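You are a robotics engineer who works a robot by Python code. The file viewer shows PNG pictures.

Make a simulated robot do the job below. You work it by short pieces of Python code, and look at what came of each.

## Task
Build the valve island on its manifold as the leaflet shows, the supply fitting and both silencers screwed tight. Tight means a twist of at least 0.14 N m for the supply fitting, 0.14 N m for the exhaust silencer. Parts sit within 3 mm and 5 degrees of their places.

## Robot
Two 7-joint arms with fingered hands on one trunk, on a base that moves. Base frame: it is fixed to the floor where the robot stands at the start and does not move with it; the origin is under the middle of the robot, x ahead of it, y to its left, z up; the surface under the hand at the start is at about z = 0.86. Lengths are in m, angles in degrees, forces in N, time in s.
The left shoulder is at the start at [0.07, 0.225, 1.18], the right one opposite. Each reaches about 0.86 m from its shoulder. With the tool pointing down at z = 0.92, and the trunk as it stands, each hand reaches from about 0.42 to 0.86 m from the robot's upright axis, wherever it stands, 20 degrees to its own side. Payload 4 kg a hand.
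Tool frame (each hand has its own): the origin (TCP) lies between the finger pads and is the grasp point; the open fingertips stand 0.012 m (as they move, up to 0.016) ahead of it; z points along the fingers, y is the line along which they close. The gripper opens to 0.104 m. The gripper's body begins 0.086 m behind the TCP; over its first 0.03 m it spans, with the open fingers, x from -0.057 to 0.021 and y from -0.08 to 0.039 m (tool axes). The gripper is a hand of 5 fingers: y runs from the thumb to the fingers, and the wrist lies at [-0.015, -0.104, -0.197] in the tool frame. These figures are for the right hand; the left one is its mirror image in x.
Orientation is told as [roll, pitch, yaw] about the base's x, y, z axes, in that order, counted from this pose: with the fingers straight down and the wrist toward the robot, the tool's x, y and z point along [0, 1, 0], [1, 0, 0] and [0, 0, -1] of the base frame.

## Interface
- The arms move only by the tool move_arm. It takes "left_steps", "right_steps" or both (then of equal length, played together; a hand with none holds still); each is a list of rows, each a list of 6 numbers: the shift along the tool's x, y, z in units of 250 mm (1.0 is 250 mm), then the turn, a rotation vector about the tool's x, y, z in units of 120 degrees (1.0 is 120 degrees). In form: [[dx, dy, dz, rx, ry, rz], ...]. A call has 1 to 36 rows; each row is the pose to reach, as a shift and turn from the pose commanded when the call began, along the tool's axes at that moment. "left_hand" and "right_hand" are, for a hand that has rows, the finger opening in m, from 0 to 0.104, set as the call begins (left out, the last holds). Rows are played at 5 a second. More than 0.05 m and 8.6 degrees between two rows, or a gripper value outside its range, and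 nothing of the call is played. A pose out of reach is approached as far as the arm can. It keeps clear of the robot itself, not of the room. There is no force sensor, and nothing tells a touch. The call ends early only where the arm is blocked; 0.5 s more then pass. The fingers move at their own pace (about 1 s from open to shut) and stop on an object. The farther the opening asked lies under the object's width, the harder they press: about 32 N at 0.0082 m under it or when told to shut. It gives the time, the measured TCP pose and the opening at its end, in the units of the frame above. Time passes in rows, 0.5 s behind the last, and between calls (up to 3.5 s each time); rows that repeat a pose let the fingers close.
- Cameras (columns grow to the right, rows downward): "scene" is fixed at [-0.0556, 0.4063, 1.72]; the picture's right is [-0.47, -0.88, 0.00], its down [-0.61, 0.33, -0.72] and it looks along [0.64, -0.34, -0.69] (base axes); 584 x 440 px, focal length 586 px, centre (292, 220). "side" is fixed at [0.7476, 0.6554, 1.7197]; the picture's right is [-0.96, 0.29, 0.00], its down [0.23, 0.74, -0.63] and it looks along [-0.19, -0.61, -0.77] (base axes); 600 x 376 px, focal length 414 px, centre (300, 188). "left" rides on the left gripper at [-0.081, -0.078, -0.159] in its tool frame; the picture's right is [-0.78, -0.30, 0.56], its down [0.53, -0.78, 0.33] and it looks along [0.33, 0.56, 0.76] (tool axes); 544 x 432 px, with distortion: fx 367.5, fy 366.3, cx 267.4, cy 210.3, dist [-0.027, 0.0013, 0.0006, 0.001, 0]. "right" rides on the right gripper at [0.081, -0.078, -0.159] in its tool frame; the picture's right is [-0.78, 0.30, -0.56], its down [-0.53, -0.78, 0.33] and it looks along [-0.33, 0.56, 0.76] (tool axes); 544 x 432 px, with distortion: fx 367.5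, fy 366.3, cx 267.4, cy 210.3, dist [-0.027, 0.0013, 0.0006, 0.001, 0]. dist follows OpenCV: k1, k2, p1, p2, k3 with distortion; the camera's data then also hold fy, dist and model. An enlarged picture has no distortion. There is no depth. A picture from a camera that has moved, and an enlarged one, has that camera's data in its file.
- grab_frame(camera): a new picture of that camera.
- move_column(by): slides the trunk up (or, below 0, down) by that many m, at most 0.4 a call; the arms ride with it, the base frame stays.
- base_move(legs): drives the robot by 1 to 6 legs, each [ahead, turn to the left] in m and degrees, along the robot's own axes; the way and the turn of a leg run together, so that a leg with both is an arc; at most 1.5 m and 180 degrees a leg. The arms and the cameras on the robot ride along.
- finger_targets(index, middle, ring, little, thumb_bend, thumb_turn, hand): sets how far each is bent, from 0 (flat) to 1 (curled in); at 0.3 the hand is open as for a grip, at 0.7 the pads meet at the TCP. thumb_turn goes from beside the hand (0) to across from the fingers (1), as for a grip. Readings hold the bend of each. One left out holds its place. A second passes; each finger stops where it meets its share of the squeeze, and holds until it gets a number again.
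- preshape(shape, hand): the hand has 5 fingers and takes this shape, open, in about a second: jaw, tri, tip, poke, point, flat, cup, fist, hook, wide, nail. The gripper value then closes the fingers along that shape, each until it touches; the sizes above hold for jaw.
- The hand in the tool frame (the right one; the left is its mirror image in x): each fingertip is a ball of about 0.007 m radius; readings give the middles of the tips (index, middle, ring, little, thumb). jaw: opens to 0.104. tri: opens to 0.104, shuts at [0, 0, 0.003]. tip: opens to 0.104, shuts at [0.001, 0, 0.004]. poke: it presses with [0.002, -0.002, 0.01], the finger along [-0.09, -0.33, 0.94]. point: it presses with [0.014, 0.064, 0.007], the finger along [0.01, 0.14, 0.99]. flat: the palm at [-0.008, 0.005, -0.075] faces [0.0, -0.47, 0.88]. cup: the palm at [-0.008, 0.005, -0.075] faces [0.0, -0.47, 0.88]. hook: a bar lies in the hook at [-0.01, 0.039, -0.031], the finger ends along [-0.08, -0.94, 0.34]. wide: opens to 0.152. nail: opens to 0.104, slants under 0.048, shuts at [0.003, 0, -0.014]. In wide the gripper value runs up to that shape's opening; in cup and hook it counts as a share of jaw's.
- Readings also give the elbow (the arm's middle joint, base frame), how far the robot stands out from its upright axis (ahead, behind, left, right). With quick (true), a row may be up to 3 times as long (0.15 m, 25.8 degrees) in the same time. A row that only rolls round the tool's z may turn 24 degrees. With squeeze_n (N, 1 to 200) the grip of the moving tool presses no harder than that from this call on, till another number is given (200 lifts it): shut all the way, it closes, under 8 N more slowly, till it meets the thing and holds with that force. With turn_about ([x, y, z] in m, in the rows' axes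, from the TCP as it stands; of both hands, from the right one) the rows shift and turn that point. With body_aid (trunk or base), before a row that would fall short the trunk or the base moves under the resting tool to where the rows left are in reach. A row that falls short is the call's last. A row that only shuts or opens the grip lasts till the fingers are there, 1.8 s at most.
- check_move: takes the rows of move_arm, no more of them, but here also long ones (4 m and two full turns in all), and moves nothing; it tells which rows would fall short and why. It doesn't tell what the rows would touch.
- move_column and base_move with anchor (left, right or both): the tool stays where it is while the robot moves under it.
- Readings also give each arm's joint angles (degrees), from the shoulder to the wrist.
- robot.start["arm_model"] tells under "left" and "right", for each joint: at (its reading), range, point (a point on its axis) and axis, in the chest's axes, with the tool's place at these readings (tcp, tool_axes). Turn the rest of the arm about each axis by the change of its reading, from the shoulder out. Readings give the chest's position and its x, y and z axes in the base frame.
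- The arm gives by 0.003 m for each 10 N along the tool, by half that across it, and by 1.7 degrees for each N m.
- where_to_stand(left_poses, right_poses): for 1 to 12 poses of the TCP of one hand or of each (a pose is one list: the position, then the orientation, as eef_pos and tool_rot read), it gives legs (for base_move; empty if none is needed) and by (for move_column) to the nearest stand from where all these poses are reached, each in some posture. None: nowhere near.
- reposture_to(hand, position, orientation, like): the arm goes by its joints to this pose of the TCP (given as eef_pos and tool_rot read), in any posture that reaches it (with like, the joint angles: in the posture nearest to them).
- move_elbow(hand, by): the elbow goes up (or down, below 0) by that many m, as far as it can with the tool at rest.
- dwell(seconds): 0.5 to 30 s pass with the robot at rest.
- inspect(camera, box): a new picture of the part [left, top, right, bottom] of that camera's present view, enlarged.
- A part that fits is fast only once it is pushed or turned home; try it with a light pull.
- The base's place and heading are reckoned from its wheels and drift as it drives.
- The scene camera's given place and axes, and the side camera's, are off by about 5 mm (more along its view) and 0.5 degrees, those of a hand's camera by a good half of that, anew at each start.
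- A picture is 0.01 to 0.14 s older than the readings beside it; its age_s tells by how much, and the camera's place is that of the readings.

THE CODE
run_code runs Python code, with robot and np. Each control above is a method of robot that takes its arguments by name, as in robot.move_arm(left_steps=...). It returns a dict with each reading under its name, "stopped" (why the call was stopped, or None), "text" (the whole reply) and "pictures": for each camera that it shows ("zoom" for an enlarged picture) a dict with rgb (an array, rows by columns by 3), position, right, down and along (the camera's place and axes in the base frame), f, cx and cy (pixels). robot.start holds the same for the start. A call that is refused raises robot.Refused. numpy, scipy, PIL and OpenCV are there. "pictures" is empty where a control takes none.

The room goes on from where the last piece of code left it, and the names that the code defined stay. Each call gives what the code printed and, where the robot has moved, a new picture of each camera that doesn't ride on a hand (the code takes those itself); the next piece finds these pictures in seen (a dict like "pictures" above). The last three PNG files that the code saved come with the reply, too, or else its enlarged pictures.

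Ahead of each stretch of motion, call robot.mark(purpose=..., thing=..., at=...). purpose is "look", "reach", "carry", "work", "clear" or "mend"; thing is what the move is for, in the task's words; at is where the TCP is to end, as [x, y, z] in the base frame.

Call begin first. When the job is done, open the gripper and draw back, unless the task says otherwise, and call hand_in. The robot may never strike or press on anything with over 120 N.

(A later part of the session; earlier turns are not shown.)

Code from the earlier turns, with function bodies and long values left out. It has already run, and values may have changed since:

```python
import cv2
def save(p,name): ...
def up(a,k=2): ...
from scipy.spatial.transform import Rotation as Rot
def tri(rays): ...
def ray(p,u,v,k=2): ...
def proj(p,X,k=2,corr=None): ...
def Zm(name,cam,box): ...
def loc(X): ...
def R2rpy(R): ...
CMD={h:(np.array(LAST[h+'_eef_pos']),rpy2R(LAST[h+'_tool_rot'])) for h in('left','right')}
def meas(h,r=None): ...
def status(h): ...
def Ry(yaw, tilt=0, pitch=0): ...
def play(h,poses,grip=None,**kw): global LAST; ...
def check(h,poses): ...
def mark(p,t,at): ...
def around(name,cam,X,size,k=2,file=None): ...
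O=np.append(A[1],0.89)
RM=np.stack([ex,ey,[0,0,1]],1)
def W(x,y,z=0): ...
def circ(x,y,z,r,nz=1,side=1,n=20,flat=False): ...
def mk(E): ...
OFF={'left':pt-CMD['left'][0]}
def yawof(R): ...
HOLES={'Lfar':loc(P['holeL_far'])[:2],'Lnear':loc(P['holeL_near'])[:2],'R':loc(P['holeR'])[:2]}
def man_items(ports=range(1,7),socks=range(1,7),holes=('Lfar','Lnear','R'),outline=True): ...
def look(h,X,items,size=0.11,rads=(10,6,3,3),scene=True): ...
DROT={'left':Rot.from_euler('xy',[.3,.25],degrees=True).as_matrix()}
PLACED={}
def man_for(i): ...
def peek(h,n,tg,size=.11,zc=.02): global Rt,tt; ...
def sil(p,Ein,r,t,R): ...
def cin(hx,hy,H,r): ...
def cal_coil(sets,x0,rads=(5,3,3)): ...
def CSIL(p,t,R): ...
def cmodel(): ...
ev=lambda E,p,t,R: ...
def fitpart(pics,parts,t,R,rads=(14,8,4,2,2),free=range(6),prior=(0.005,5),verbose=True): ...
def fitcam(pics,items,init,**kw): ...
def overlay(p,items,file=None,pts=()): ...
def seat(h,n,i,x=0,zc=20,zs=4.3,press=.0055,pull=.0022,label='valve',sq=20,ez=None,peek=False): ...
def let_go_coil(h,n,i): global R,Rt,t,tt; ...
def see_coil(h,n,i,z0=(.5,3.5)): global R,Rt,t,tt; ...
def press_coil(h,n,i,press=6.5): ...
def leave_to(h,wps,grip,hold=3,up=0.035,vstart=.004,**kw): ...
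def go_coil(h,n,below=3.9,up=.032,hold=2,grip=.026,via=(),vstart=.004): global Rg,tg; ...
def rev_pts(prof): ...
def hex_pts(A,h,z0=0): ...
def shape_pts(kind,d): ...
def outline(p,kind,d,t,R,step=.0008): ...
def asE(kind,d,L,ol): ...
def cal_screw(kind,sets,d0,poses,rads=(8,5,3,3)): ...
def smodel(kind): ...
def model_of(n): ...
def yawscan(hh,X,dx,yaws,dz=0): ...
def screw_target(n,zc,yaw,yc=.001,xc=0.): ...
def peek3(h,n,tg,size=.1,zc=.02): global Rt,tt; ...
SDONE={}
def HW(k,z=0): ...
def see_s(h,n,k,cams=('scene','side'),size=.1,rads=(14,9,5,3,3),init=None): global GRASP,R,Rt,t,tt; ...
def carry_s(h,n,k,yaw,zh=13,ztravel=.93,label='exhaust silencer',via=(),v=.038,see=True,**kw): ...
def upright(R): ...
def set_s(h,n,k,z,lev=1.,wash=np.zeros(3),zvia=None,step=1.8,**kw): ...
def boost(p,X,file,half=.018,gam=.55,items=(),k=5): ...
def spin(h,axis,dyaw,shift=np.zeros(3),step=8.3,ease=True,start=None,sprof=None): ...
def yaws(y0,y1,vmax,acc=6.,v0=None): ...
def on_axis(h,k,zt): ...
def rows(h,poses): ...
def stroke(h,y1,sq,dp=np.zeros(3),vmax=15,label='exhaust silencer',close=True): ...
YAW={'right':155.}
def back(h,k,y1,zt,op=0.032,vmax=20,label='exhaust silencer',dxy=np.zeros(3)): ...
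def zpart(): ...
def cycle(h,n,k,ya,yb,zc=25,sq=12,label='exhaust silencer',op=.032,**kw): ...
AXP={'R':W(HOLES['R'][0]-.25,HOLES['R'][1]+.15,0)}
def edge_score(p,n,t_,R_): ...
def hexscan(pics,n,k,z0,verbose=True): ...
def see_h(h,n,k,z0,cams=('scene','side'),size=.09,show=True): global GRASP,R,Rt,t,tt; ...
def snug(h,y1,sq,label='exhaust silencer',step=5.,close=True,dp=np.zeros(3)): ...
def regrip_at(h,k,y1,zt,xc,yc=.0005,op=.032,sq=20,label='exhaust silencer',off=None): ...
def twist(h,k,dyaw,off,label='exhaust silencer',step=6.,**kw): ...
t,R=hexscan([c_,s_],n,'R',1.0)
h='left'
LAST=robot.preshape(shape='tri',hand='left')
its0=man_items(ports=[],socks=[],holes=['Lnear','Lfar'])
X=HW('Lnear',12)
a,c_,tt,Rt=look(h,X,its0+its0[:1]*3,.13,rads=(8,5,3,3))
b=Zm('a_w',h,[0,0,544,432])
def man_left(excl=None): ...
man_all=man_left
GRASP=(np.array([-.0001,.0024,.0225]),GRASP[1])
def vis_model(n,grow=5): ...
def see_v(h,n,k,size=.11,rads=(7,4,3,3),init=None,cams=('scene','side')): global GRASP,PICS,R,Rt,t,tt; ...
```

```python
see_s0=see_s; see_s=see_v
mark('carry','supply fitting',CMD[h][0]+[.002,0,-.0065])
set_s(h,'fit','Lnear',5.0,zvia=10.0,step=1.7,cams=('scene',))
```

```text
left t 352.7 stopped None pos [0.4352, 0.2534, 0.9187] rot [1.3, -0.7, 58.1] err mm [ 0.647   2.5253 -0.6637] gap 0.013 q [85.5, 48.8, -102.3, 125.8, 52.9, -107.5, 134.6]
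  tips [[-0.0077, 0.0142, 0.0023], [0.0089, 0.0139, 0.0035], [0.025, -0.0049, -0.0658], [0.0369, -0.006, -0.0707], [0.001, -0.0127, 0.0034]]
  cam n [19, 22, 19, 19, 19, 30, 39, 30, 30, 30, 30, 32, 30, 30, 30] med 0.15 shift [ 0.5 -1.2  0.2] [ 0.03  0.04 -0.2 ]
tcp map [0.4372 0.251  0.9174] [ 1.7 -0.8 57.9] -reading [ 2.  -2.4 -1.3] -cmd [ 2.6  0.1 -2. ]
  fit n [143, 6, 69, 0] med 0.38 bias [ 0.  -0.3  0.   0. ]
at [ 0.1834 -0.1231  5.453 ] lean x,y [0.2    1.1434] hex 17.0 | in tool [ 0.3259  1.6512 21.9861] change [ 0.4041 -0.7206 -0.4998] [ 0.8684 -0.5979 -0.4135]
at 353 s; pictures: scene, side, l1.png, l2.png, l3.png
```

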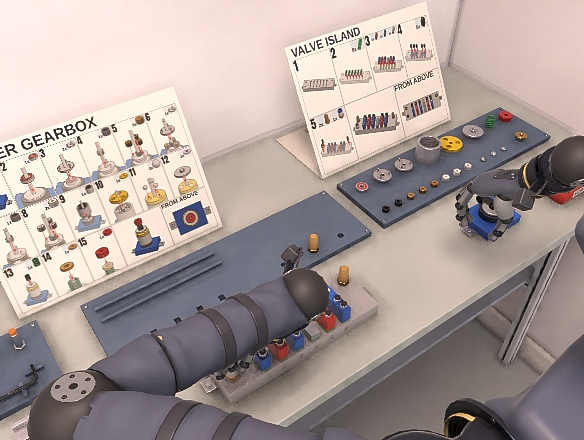

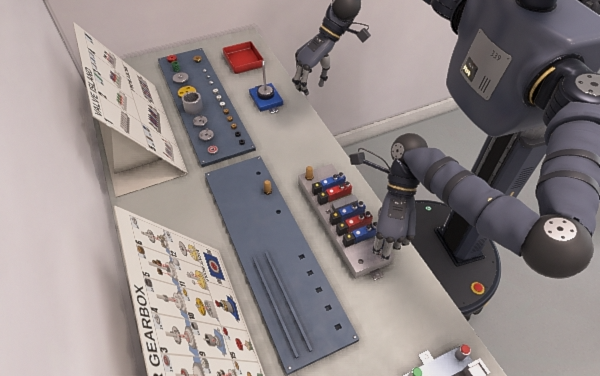

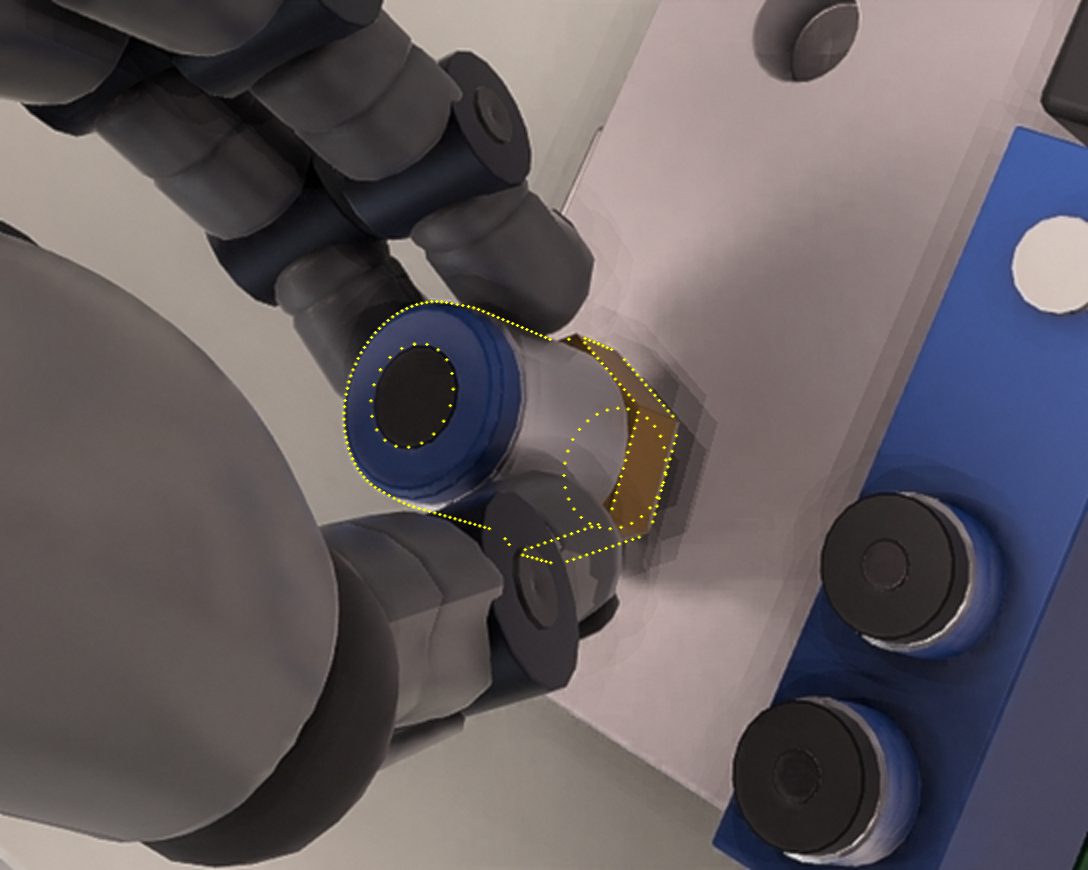

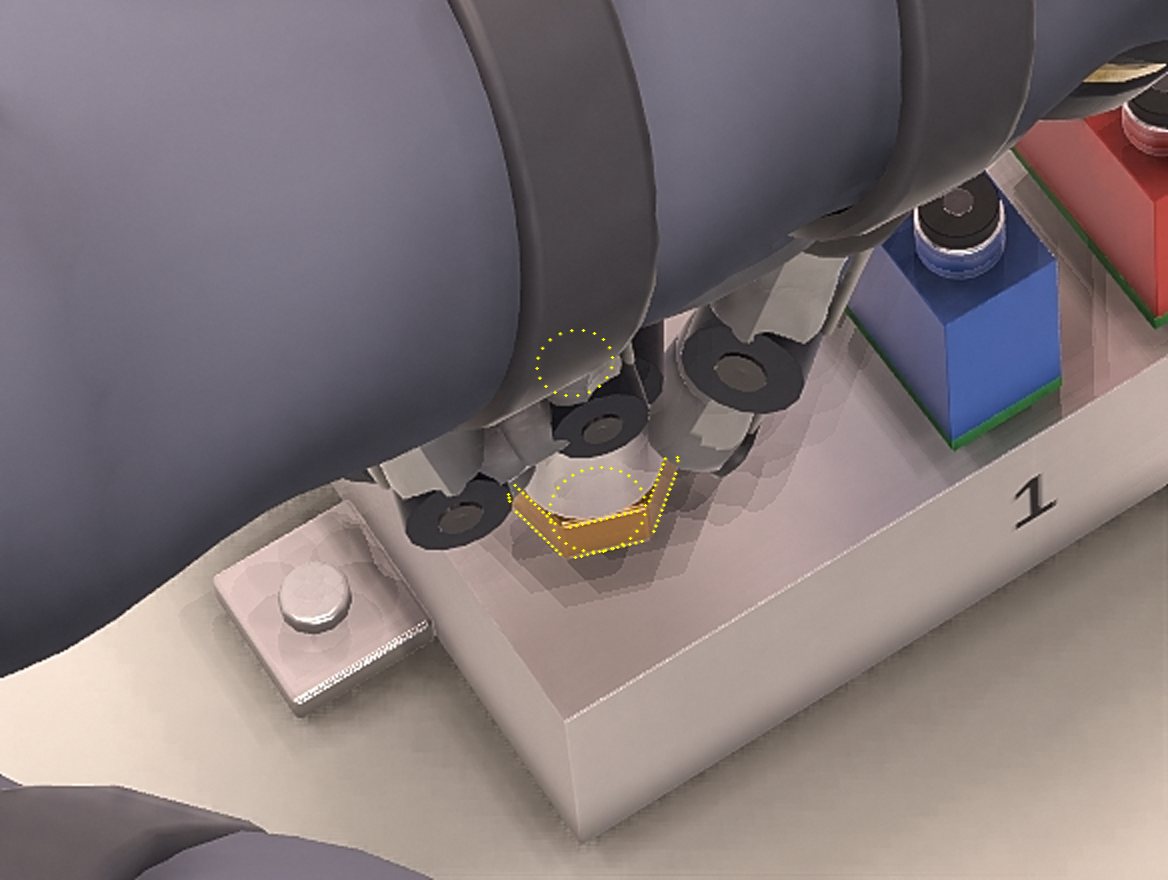

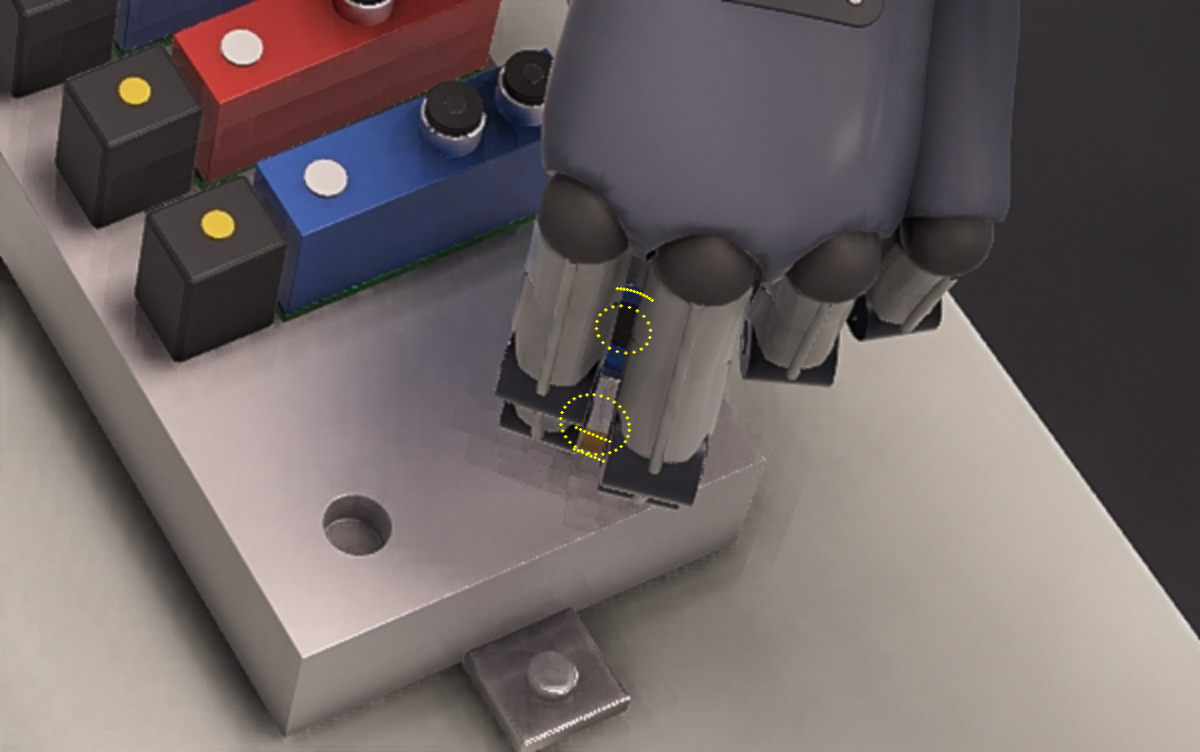

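```python
LOGF=[(58,yawof(R),zpart())]
ax=t-OFF[h]
ps=spin(h,ax,-90,shift=np.array([-1.2,0,-1.6])/1000)
ps=[(p+[0,0,-.0011*(min(1,(i+1)/3)-(i+1)/len(ps))],R_) for i,(p,R_) in enumerate(ps)]
c=check(h,ps); assert c.startswith('every row'),c
mark('work','supply fitting',ps[-1][0]); play(h,ps); status(h); see_v(h,'fit','Lnear')
```

```text
left t 355.5 stopped None pos [0.4317, 0.2538, 0.92] rot [1.4, -1.0, -31.7] err mm [0.3283 0.5223 2.2363] gap 0.0112 q [91.4, 77.8, -109.6, 128.6, 58.2, -41.6, 31.2]
  tips [[-0.0093, 0.012, 0.0029], [0.0101, 0.0139, 0.0039], [0.025, -0.0049, -0.0658], [0.0369, -0.006, -0.0707], [0.001, -0.0127, 0.0034]]
  cam n [47, 38, 79] med 0.42 shift [ 1.5  0.5 -1. ] [ 0.16  0.13 -0.18]
tcp map [0.4348 0.2527 0.9176] [  1.6  -0.4 -31.9] -reading [ 3.1 -1.1 -2.4] -cmd [ 3.5 -0.6 -0.2]
  fit n [140, 18, 29, 0, 30, 0] med 0.49 bias [ 0.  -0.1  0.   0.   0.   0. ]
at [ 0.0498 -0.017   5.5456] lean x,y [ 0.9307 -0.7403] hex -73.1 | in tool [ 1.1094  1.5936 22.0863] change [ 0.7835 -0.0577  0.1002] [-0.2286  0.6772  0.3833]
at 355 s; pictures: scene, side, l1.png, l2.png, l3.png
```

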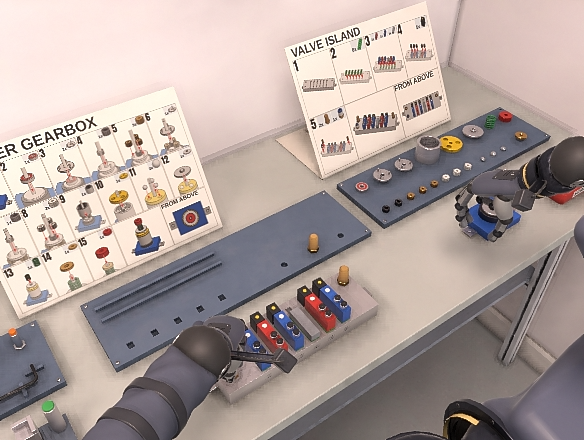

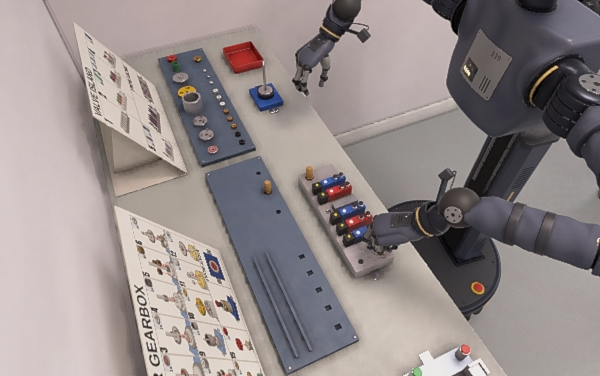

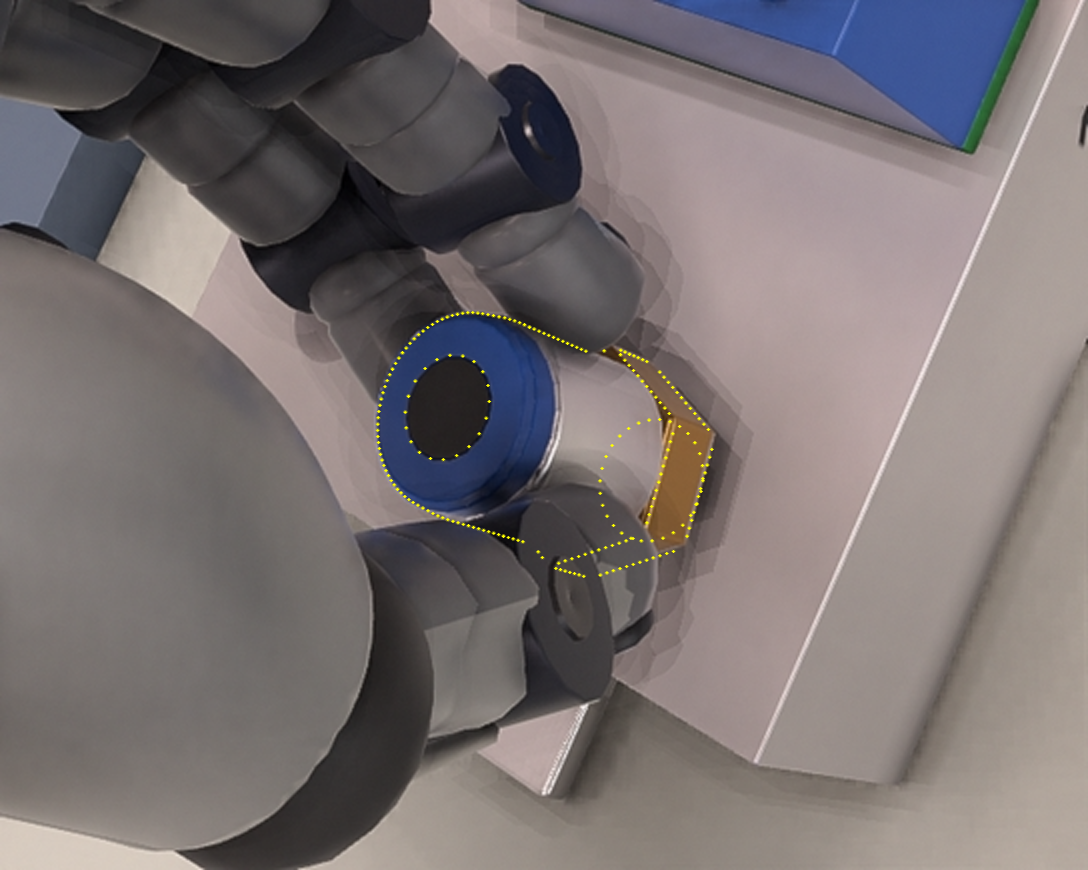

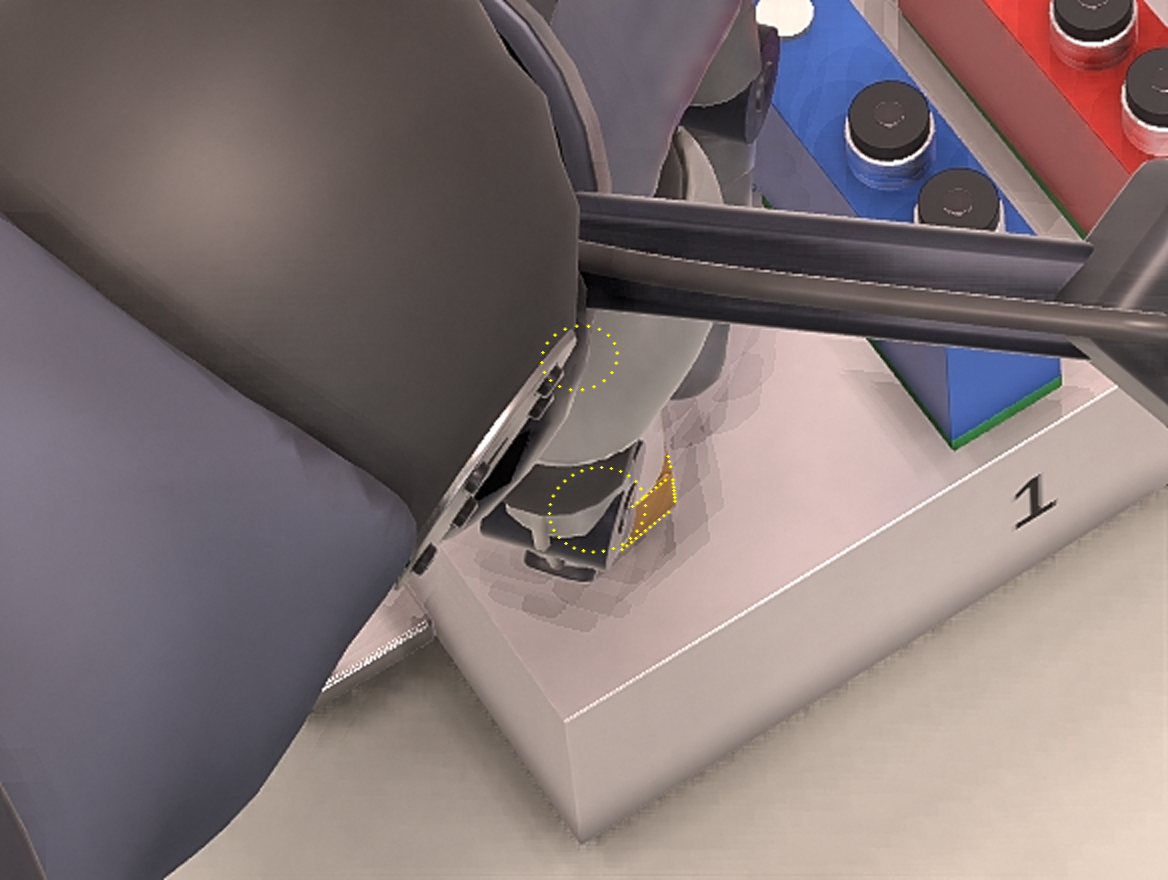

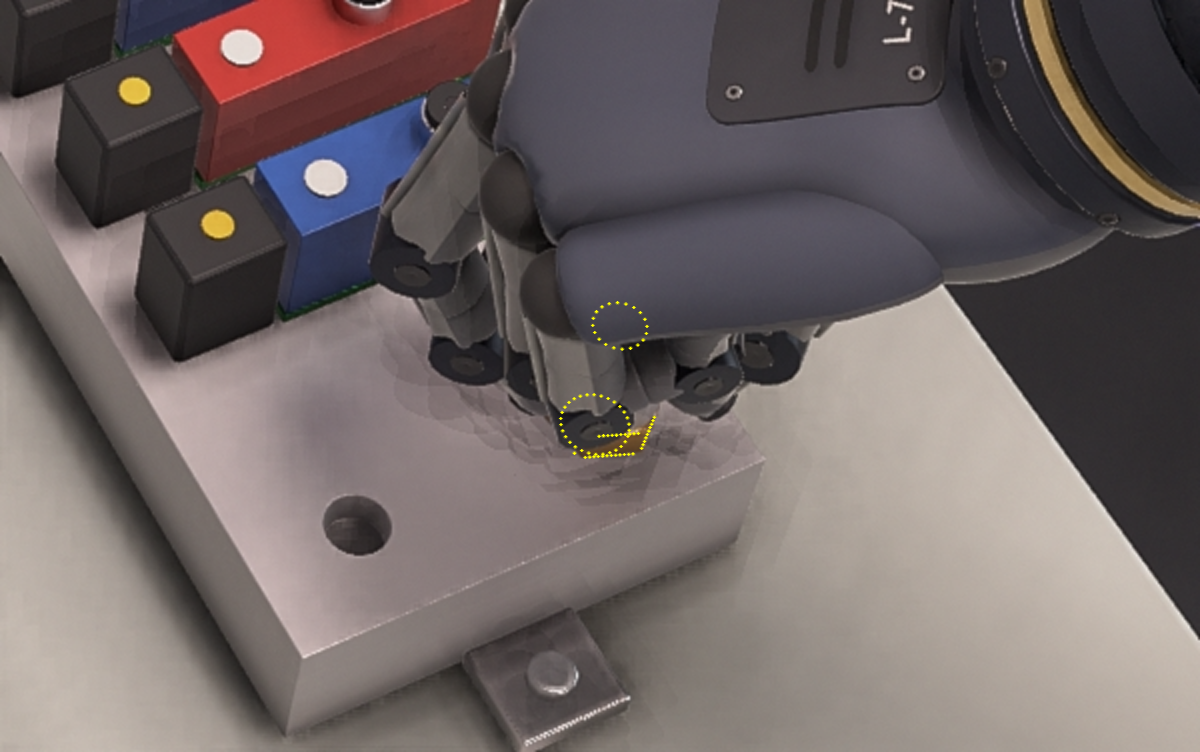

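```python
LOGF.append((-32,yawof(R),zpart()))
ax=t-OFF[h]
ps=spin(h,ax,-143,shift=np.array([-.6,0,-.5])/1000)
c=check(h,ps); assert c.startswith('every row'),c
mark('work','supply fitting',ps[-1][0]); play(h,ps); status(h); see_v(h,'fit','Lnear')
```

```text
left t 359.7 stopped None pos [0.4371, 0.2564, 0.9184] rot [1.7, -0.7, -175.0] err mm [2.3241 0.718  1.1363] gap 0.0104 q [84.8, 45.2, -97.2, 86.7, 115.3, -104.0, -132.8]
  tips [[-0.008, 0.0127, 0.0034], [0.0087, 0.0135, 0.0037], [0.025, -0.0049, -0.0658], [0.0369, -0.006, -0.0707], [0.0003, -0.0144, 0.0043]]
  cam n [32, 30, 44, 30, 30, 30] med 0.11 shift [-0.1 -0.6  0.1] [-0.03 -0.16 -0.19]
tcp map [0.4391 0.2544 0.9167] [   1.4   -0.8 -175.2] -reading [ 2.  -2.  -1.7] -cmd [ 4.3 -1.3 -0.5]
  fit n [133, 0, 19, 0, 53, 2] med 0.53 bias [-0.   0.   0.   0.   0.  -0.8]
at [-0.112  -0.2994  3.4636] lean x,y [-1.8653 -2.2786] hex 146.4 | in tool [ 0.7097  1.7541 23.3328] change [-0.3997  0.1605  1.2465] [ 1.0436 -2.0773 -2.8705]
at 360 s; pictures: scene, side, l1.png, l2.png, l3.png
```

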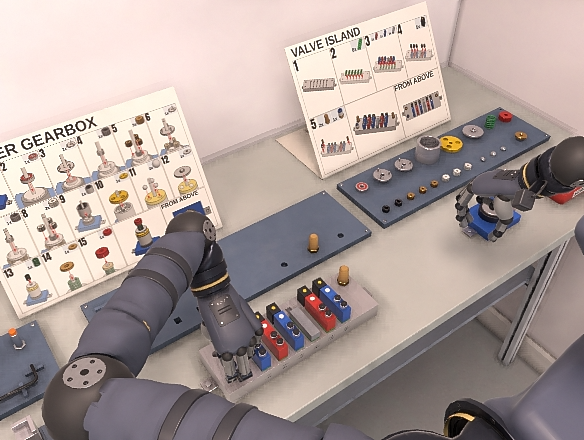

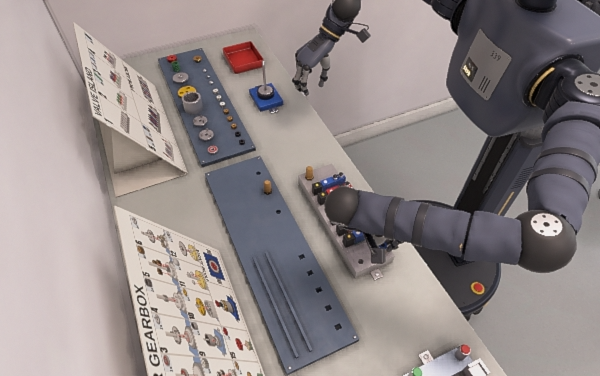

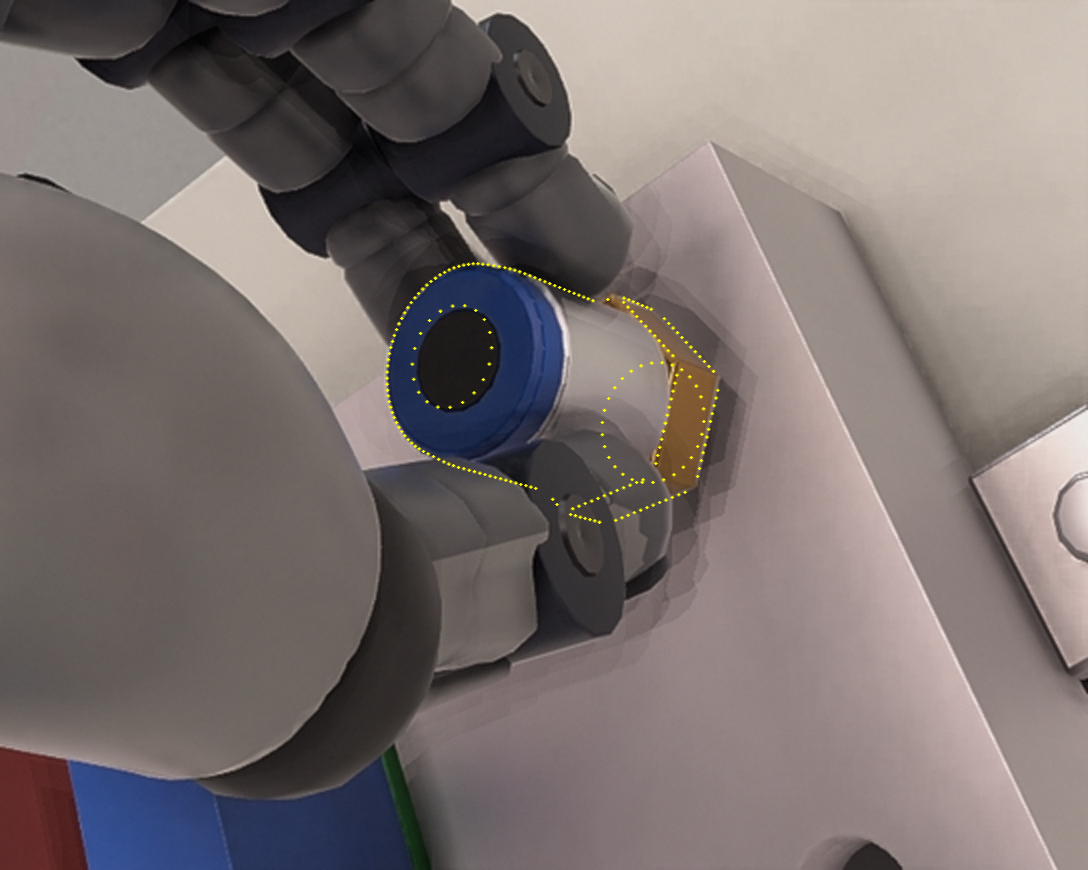

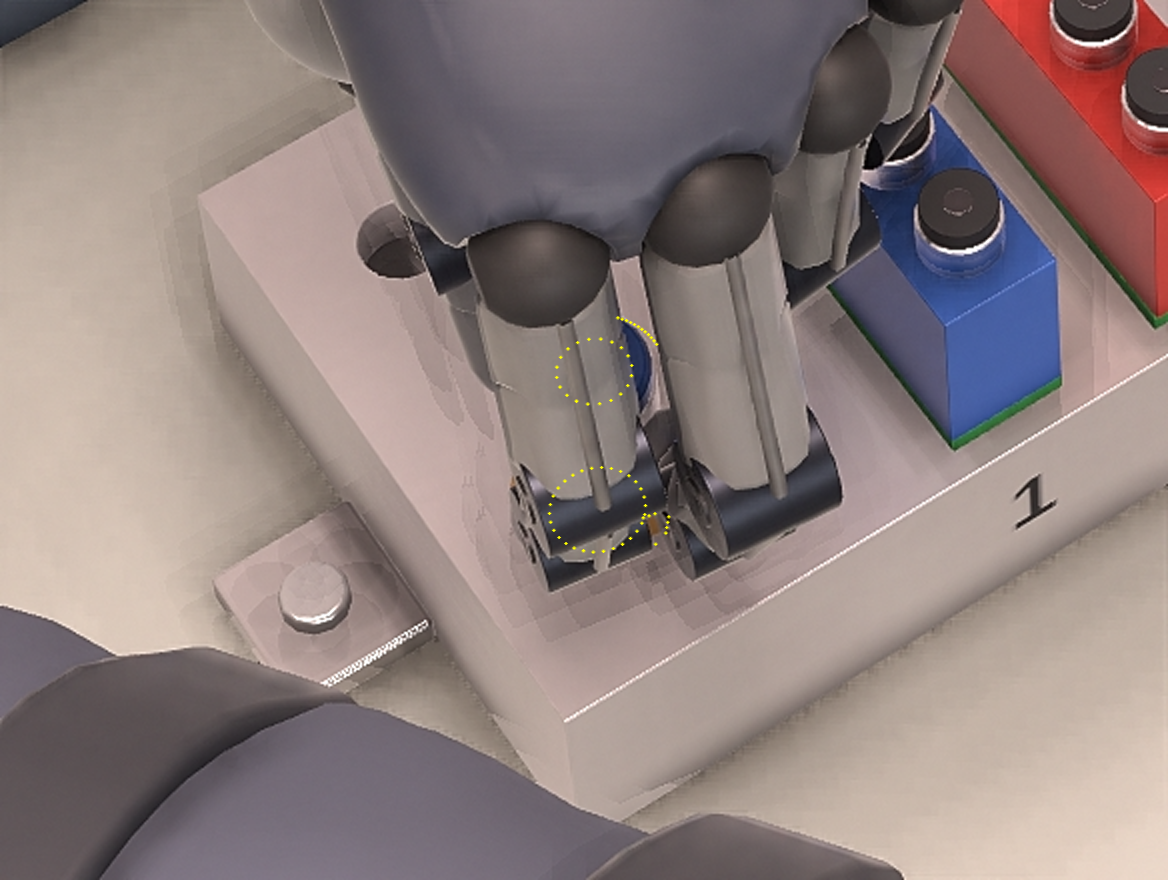

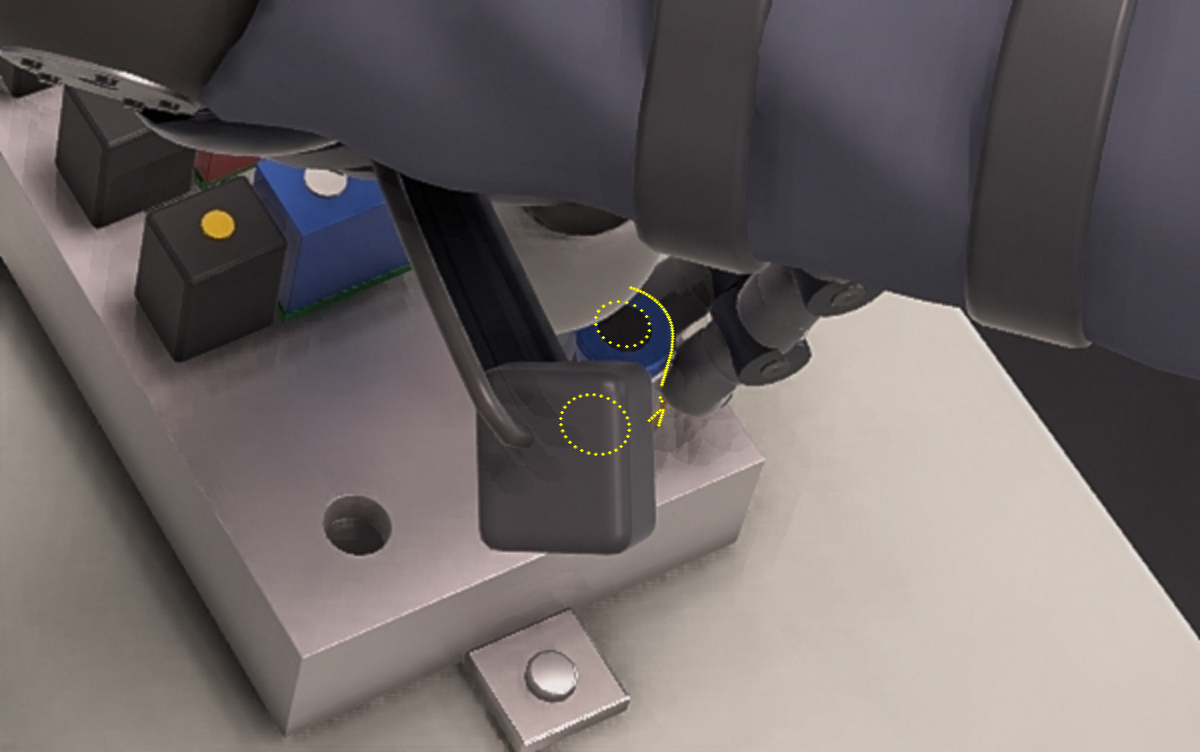

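```python
AXP['Lnear']=W(HOLES['Lnear'][0]+.1,HOLES['Lnear'][1]-.05,0); AXP['Lfar']=W(HOLES['Lfar'][0]+.1,HOLES['Lfar'][1]-.05,0)
t_,R_=hexscan(PICS[:1],'fit','Lnear',4.6); print(loc(t_)[2],yawof(R_)%60)
pr,Rr_=meas('right'); print(pr,R2rpy(Rr_))
k1=around('k1','scene',pr+[0,0,.03],.16); k2=around('k2','side',pr+[0,0,.03],.16)
def grid(p,file):
    im=up(p['rgb'],2).copy()
    for tip in LAST['right_fingertips']:
        q=proj(p,pr+Rr_@np.array(tip),2); cv2.circle(im,(int(q[0]),int(q[1])),4,(0,255,255),-1)
    save(im,file)
grid(k1,'l1.png'); grid(k2,'l2.png')
```

```text
[(np.float64(43.0), np.float64(27.0), 4.6), (np.float64(41.0), np.float64(27.0), 4.2), (np.float64(40.0), np.float64(27.0), 5.0), (np.float64(38.0), np.float64(24.0), 4.6), (np.float64(38.0), np.float64(24.0), 5.0)]
5.0274496441414795 27.327905788544527
[ 0.4421 -0.2299  0.9994] [ 0.   0.1 15.4]
at 360 s; pictures: l1.png, l2.png
```

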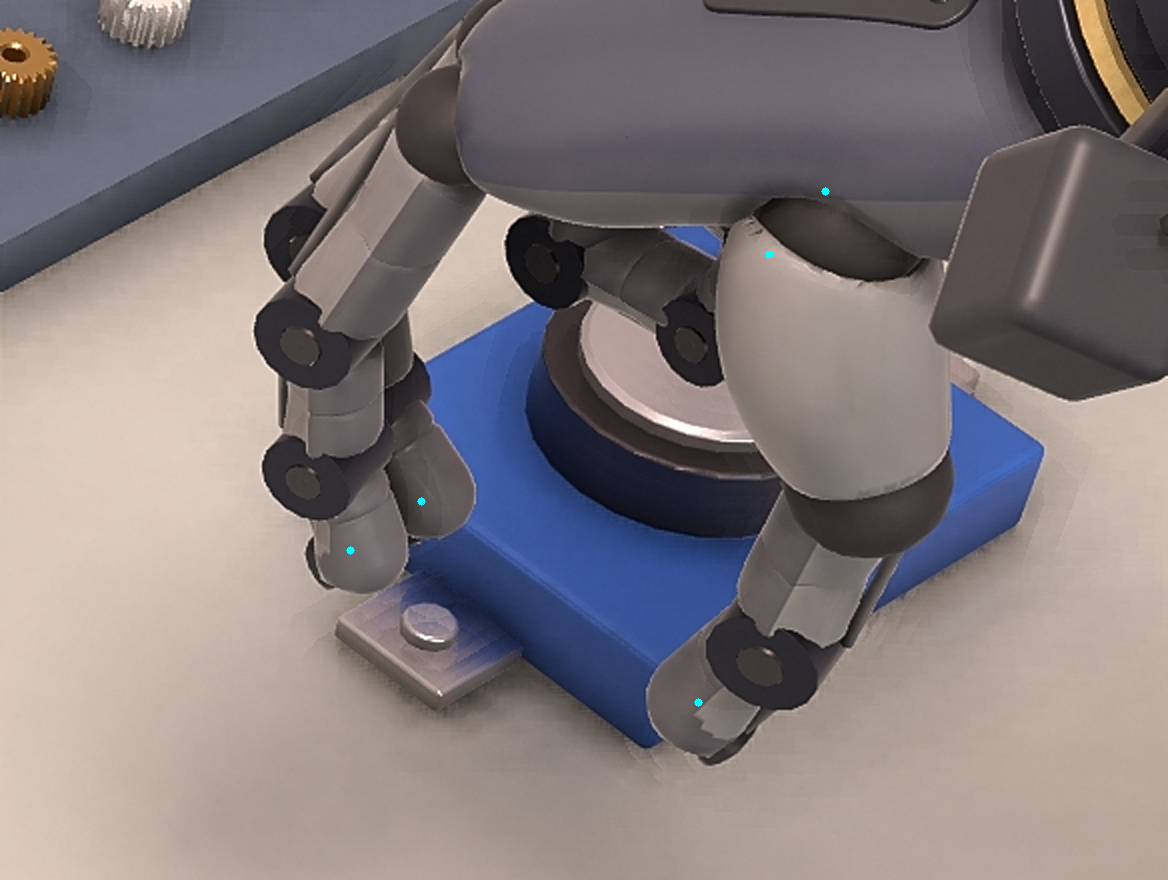

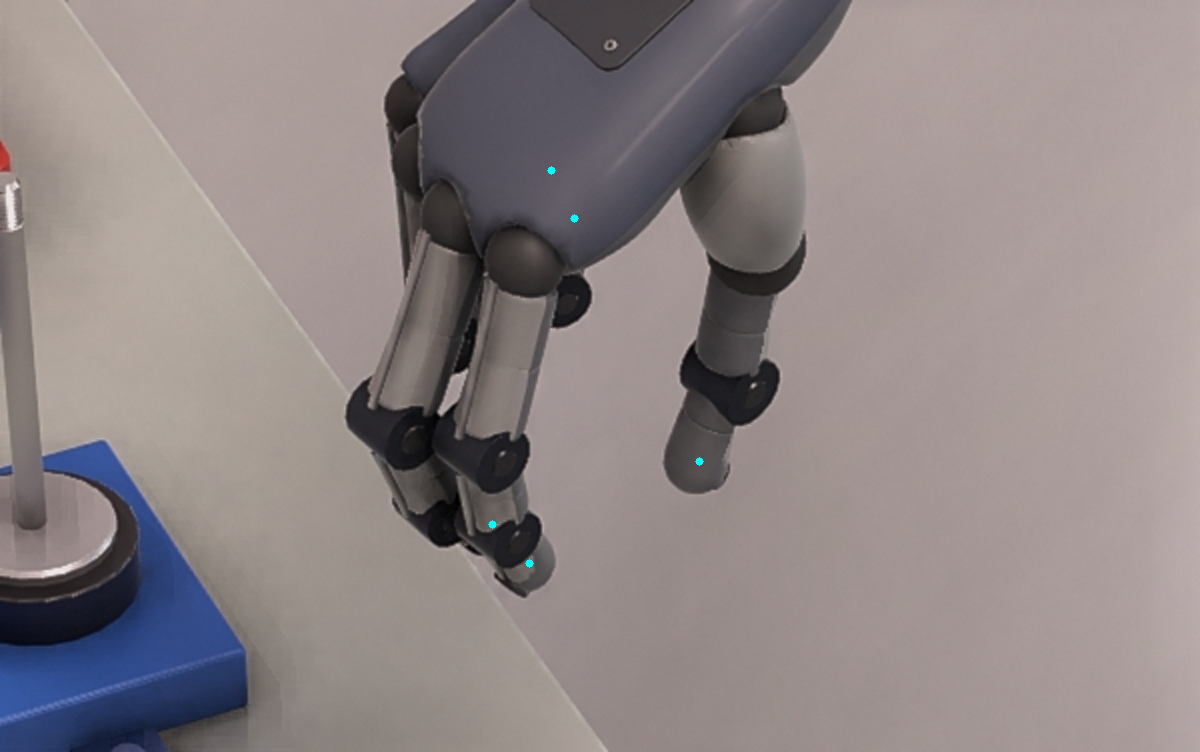

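```python
def tp_(a_,b_):
    x,e=tri([ray(k1,*a_),ray(k2,*b_)]); return x,e
tipx=tp_((358,548),(526,565))[0]; t0_=pr+Rr_@np.array(LAST['right_fingertips'][0]); d=tipx-t0_; print(d*1000)
for nm,a_,b_ in [('index DIP',(304,481),(519,541)),('index PIP',(300,346),(505,461)),('thumb IP',(759,666),(754,396)),('ring DIP',(688,343),(570,301)),('ring PIP',(542,263),(460,345)),('mid PIP',(298,245),(413,438))]:
    x,e=tp_(a_,b_); print(nm,np.round(Rr_.T@(x-d-pr)*1000,1),round(e*1000,1))
# push-in fittings on valve 1
s1=around('s1','side',W(-15,0,35),.1); c1=around('c1','scene',W(-15,0,35),.1); save(np.hstack([up(c1['rgb'],1)[:376],up(s1['rgb'],1)]),'l1.png')
```

```text
[ 0.4448 -1.8389 -1.1899]
index DIP [ 17.3  33.5 -11. ] 0.0
index PIP [ 19.3  38.6 -36.1] 0.3
thumb IP [  8.5 -36.8 -17. ] 0.0
ring DIP [-16.9  -2.2 -41. ] 0.0
ring PIP [-21.5  24.5 -36.6] 0.1
mid PIP [  1.5  51.6 -36.6] 0.1
at 360 s; pictures: l1.png
```

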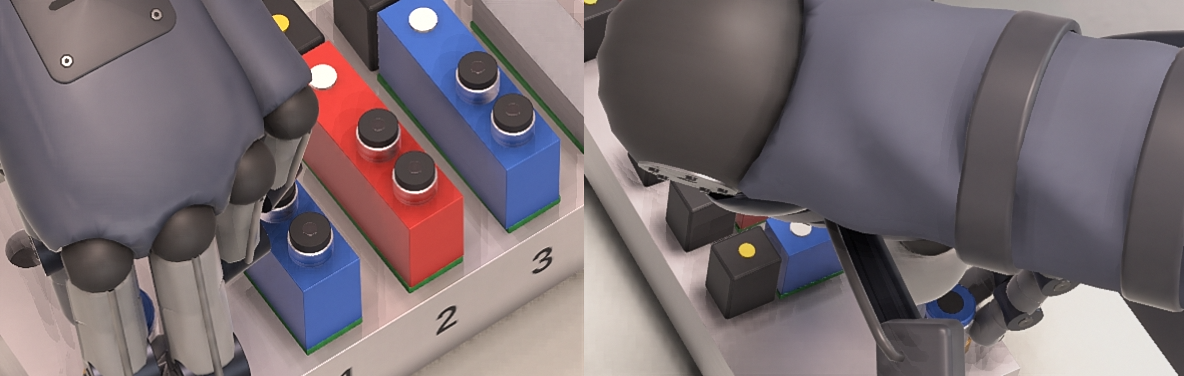

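```python
OY={'y':[-175,-75,-32,58],'o':np.array([[4.3,-1.3,-1.4],[4.3,-.5,-1.6],[3.5,-.6,-1.6],[2.3,0,-1.6]])/1000}
def offy(y): return np.array([np.interp(y,OY['y'],OY['o'][:,j]) for j in range(3)])
def ax_pose(k,y,zt,xc=0.,yc=.0016): return (AXP[k]+[0,0,(zt+3.5)/1000]-offy(y)-Ry(y)@np.array([xc,yc,0]),Ry(y))
def backL(k,y1,zt,label,op=.031,bump=.012,xc=0.,yc=.0016,vmax=20,**kw):
    h='left'; p0,Rc=CMD[h]; y0=YAW[h]; ys=yaws(y0,y1,vmax,acc=6,v0=7.5); d0=p0-ax_pose(k,y0,zt,xc,yc)[0]; ps=[(p0,Rc)]
    for y in ys:
        u=(y-y0)/(y1-y0); p,R_=ax_pose(k,y,zt,xc,yc); ps.append((p+d0*max(0,1-4*u)+[0,0,bump*np.sin(np.pi*min(1,u*1.08))**.8 if u*1.08<1 else 0],R_))
    c=check(h,ps); assert c.startswith('every row'),c
    mark('reach',label,ps[-1][0]); play(h,ps,op,**kw); YAW[h]=y1
def strokeL(k,y1,zt,label,sq=12,vmax=15,d=None):
    h='left'; p0,Rc=CMD[h]; y0=YAW[h]; ys=yaws(y0,y1,vmax,acc=5); d0=p0-ax_pose(k,y0,zt)[0]; d=np.zeros(3) if d is None else d
    ps=[(p0,Rc)]+[(ax_pose(k,y,zt-(y0-y)/360*1.6)[0]+d0*max(0,1-4*(y-y0)/(y1-y0))+d,Ry(y)) for y in ys]
    c=check(h,ps); assert c.startswith('every row'),c
    mark('work',label,ps[-1][0]); play(h,ps,0.0,squeeze_n=sq); YAW[h]=y1; status(h)
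def see_L(n,k,z0,size=.11,show=True,fixed=True):
    global t,R,tt,Rt,GRASP,PICS
    h='left'; X=HW(k,16); a,c_,tt,Rt=look(h,X,man_all(k),size,rads=(8,5,3,3)); s_=around('a_s','side',X,size); PICS=[a,c_,s_]
    t,R=hexscan([a],n,k,z0,verbose=False); m=f'hand cam: z {zpart():.2f} hex {yawof(R)%60:.1f}'
    if fixed: t,R=fitpart(PICS,vis_model(n,3)[:1],t,R,rads=(3,2,2),free=[2,5],verbose=False)
    GRASP=(Rt.T@(t-tt),Rt.T@R); print(m,'| all: z',round(zpart(),2),'hex',round(yawof(R)%60,1),'in tool',GRASP[0]*1000)
    if show:
        for j,p in enumerate(PICS): overlay(p,[(E,kk,t,R) for E,kk in vis_model(n)[:1]],'l%d.png'%(j+1))
YAW['left']=R2rpy(CMD['left'][1])[2]; print(YAW)
backL('Lnear',58,4.6+20,'supply fitting'); status(h); see_L('fit','Lnear',4.6)
```

```text
{'right': -18, 'left': np.float64(-174.95810596002474)}
Traceback (most recent call last):
  File "code180", line 25, in <module>
    backL('Lnear',58,4.6+20,'supply fitting'); status(h); see_L('fit','Lnear',4.6)
    ~~~~~^^^^^^^^^^^^^^^^^^^^^^^^^^^^^^^^^^^^
  File "code180", line 10, in backL
    mark('reach',label,ps[-1][0]); play(h,ps,op,**kw); YAW[h]=y1
                                   ~~~~^^^^^^^^^^^^^^
  File "code14", line 41, in play
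    LAST=robot.move_arm(**a,**kw); CMD[h]=poses[-1]
Refused: row 3 steps farther than a row can; nothing moved
at 360 s; pictures: scene, side
```

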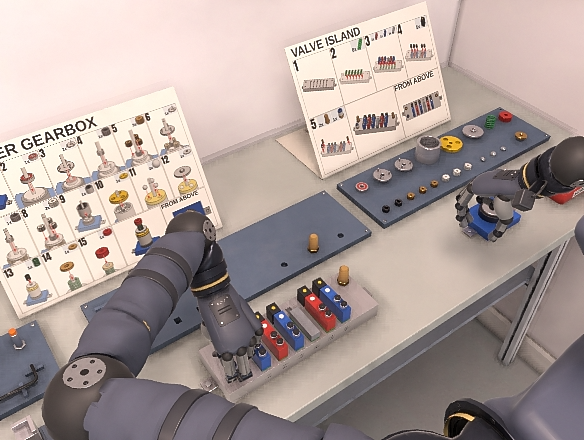

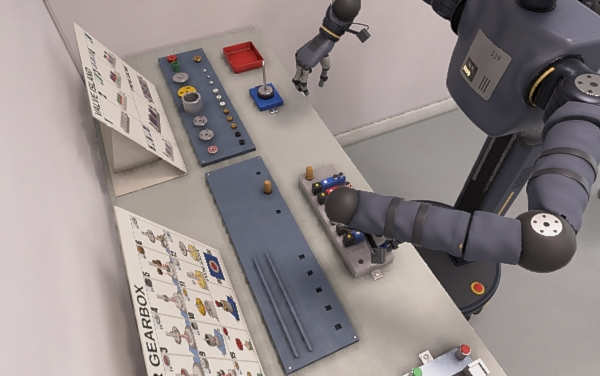

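```python
def backL(k,y1,zt,label,op=.031,bump=.012,xc=0.,yc=.0016,vmax=20,**kw):
    h='left'; p0,Rc=CMD[h]; y0=YAW[h]; head=[6.,8.3]; tail=[8.3,7.,3.5]; D=y1-y0-sum(head)-sum(tail); m=2
    while True:
        w=np.minimum(vmax,14+6*np.minimum(np.arange(m),np.arange(m)[::-1])).astype(float)
        if w.sum()>=D: break
        m+=1
    ys=y0+np.cumsum(head+list(w*D/w.sum())+tail); bz=[.5,1]+[1]*m+[.55,.15,0]
    pe=ax_pose(k,y1,zt,xc,yc)[0]; ps=[(p0,Rc)]
    for i,(y,b) in enumerate(zip(ys,bz)):
        p=ax_pose(k,y,zt,xc,yc)[0]+[0,0,bump*b]
        if i==0: p=(p0+[0,0,bump*b]+p)/2
        if 2<=i<2+m:
            d=p-ps[-1][0]; p=ps[-1][0]+d*min(1,.0007/(np.linalg.norm(d)+1e-9))
        ps.append((p,Ry(y)))
    c=check(h,ps); assert c.startswith('every row'),c
    mark('reach',label,ps[-1][0]); play(h,ps,op,**kw); YAW[h]=y1
def strokeL(k,y1,zt,label,sq=12,vmax=15):
    h='left'; p0,Rc=CMD[h]; y0=YAW[h]; ys=yaws(y0,y1,vmax,acc=5); ps=[(p0,Rc)]
    for y in ys:
        d=ax_pose(k,y,zt-(y0-y)/360*1.6)[0]-ps[-1][0]; ps.append((ps[-1][0]+d*min(1,.0007/(np.linalg.norm(d)+1e-9)),Ry(y)))
    c=check(h,ps); assert c.startswith('every row'),c
    mark('work',label,ps[-1][0]); play(h,ps,0.0,squeeze_n=sq); YAW[h]=y1; status(h)
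backL('Lnear',58,4.6+20,'supply fitting'); status(h); see_L('fit','Lnear',4.6)
```

```text
left t 364.7 stopped None pos [0.4353, 0.2538, 0.9211] rot [-0.4, -0.1, 58.3] err mm [1.1455 1.9273 1.4   ] gap 0.0308 q [78.3, 50.7, -93.7, 126.8, 49.2, -110.1, 131.8]
  tips [[-0.0079, 0.0223, 0.0037], [0.0088, 0.0229, 0.0043], [0.0253, -0.0063, -0.0558], [0.0357, -0.0084, -0.0624], [0.0001, -0.0227, 0.0033]]
  cam n [19, 29, 19, 19, 19, 30, 48, 30, 30, 30, 30, 29, 30, 30, 30] med 0.14 shift [-0.3 -1.  -1.3] [ 0.03 -0.03 -0.26]
tcp map [0.437  0.2512 0.9181] [-0.  -0.3 58. ] -reading [ 1.7 -2.6 -3. ] -cmd [ 2.9 -0.7 -1.6]
hand cam: z 4.54 hex 27.0 | all: z 4.54 hex 28.0 in tool [ 0.8566  1.7333 23.5331]
at 365 s; pictures: scene, side, l1.png, l2.png, l3.png
```

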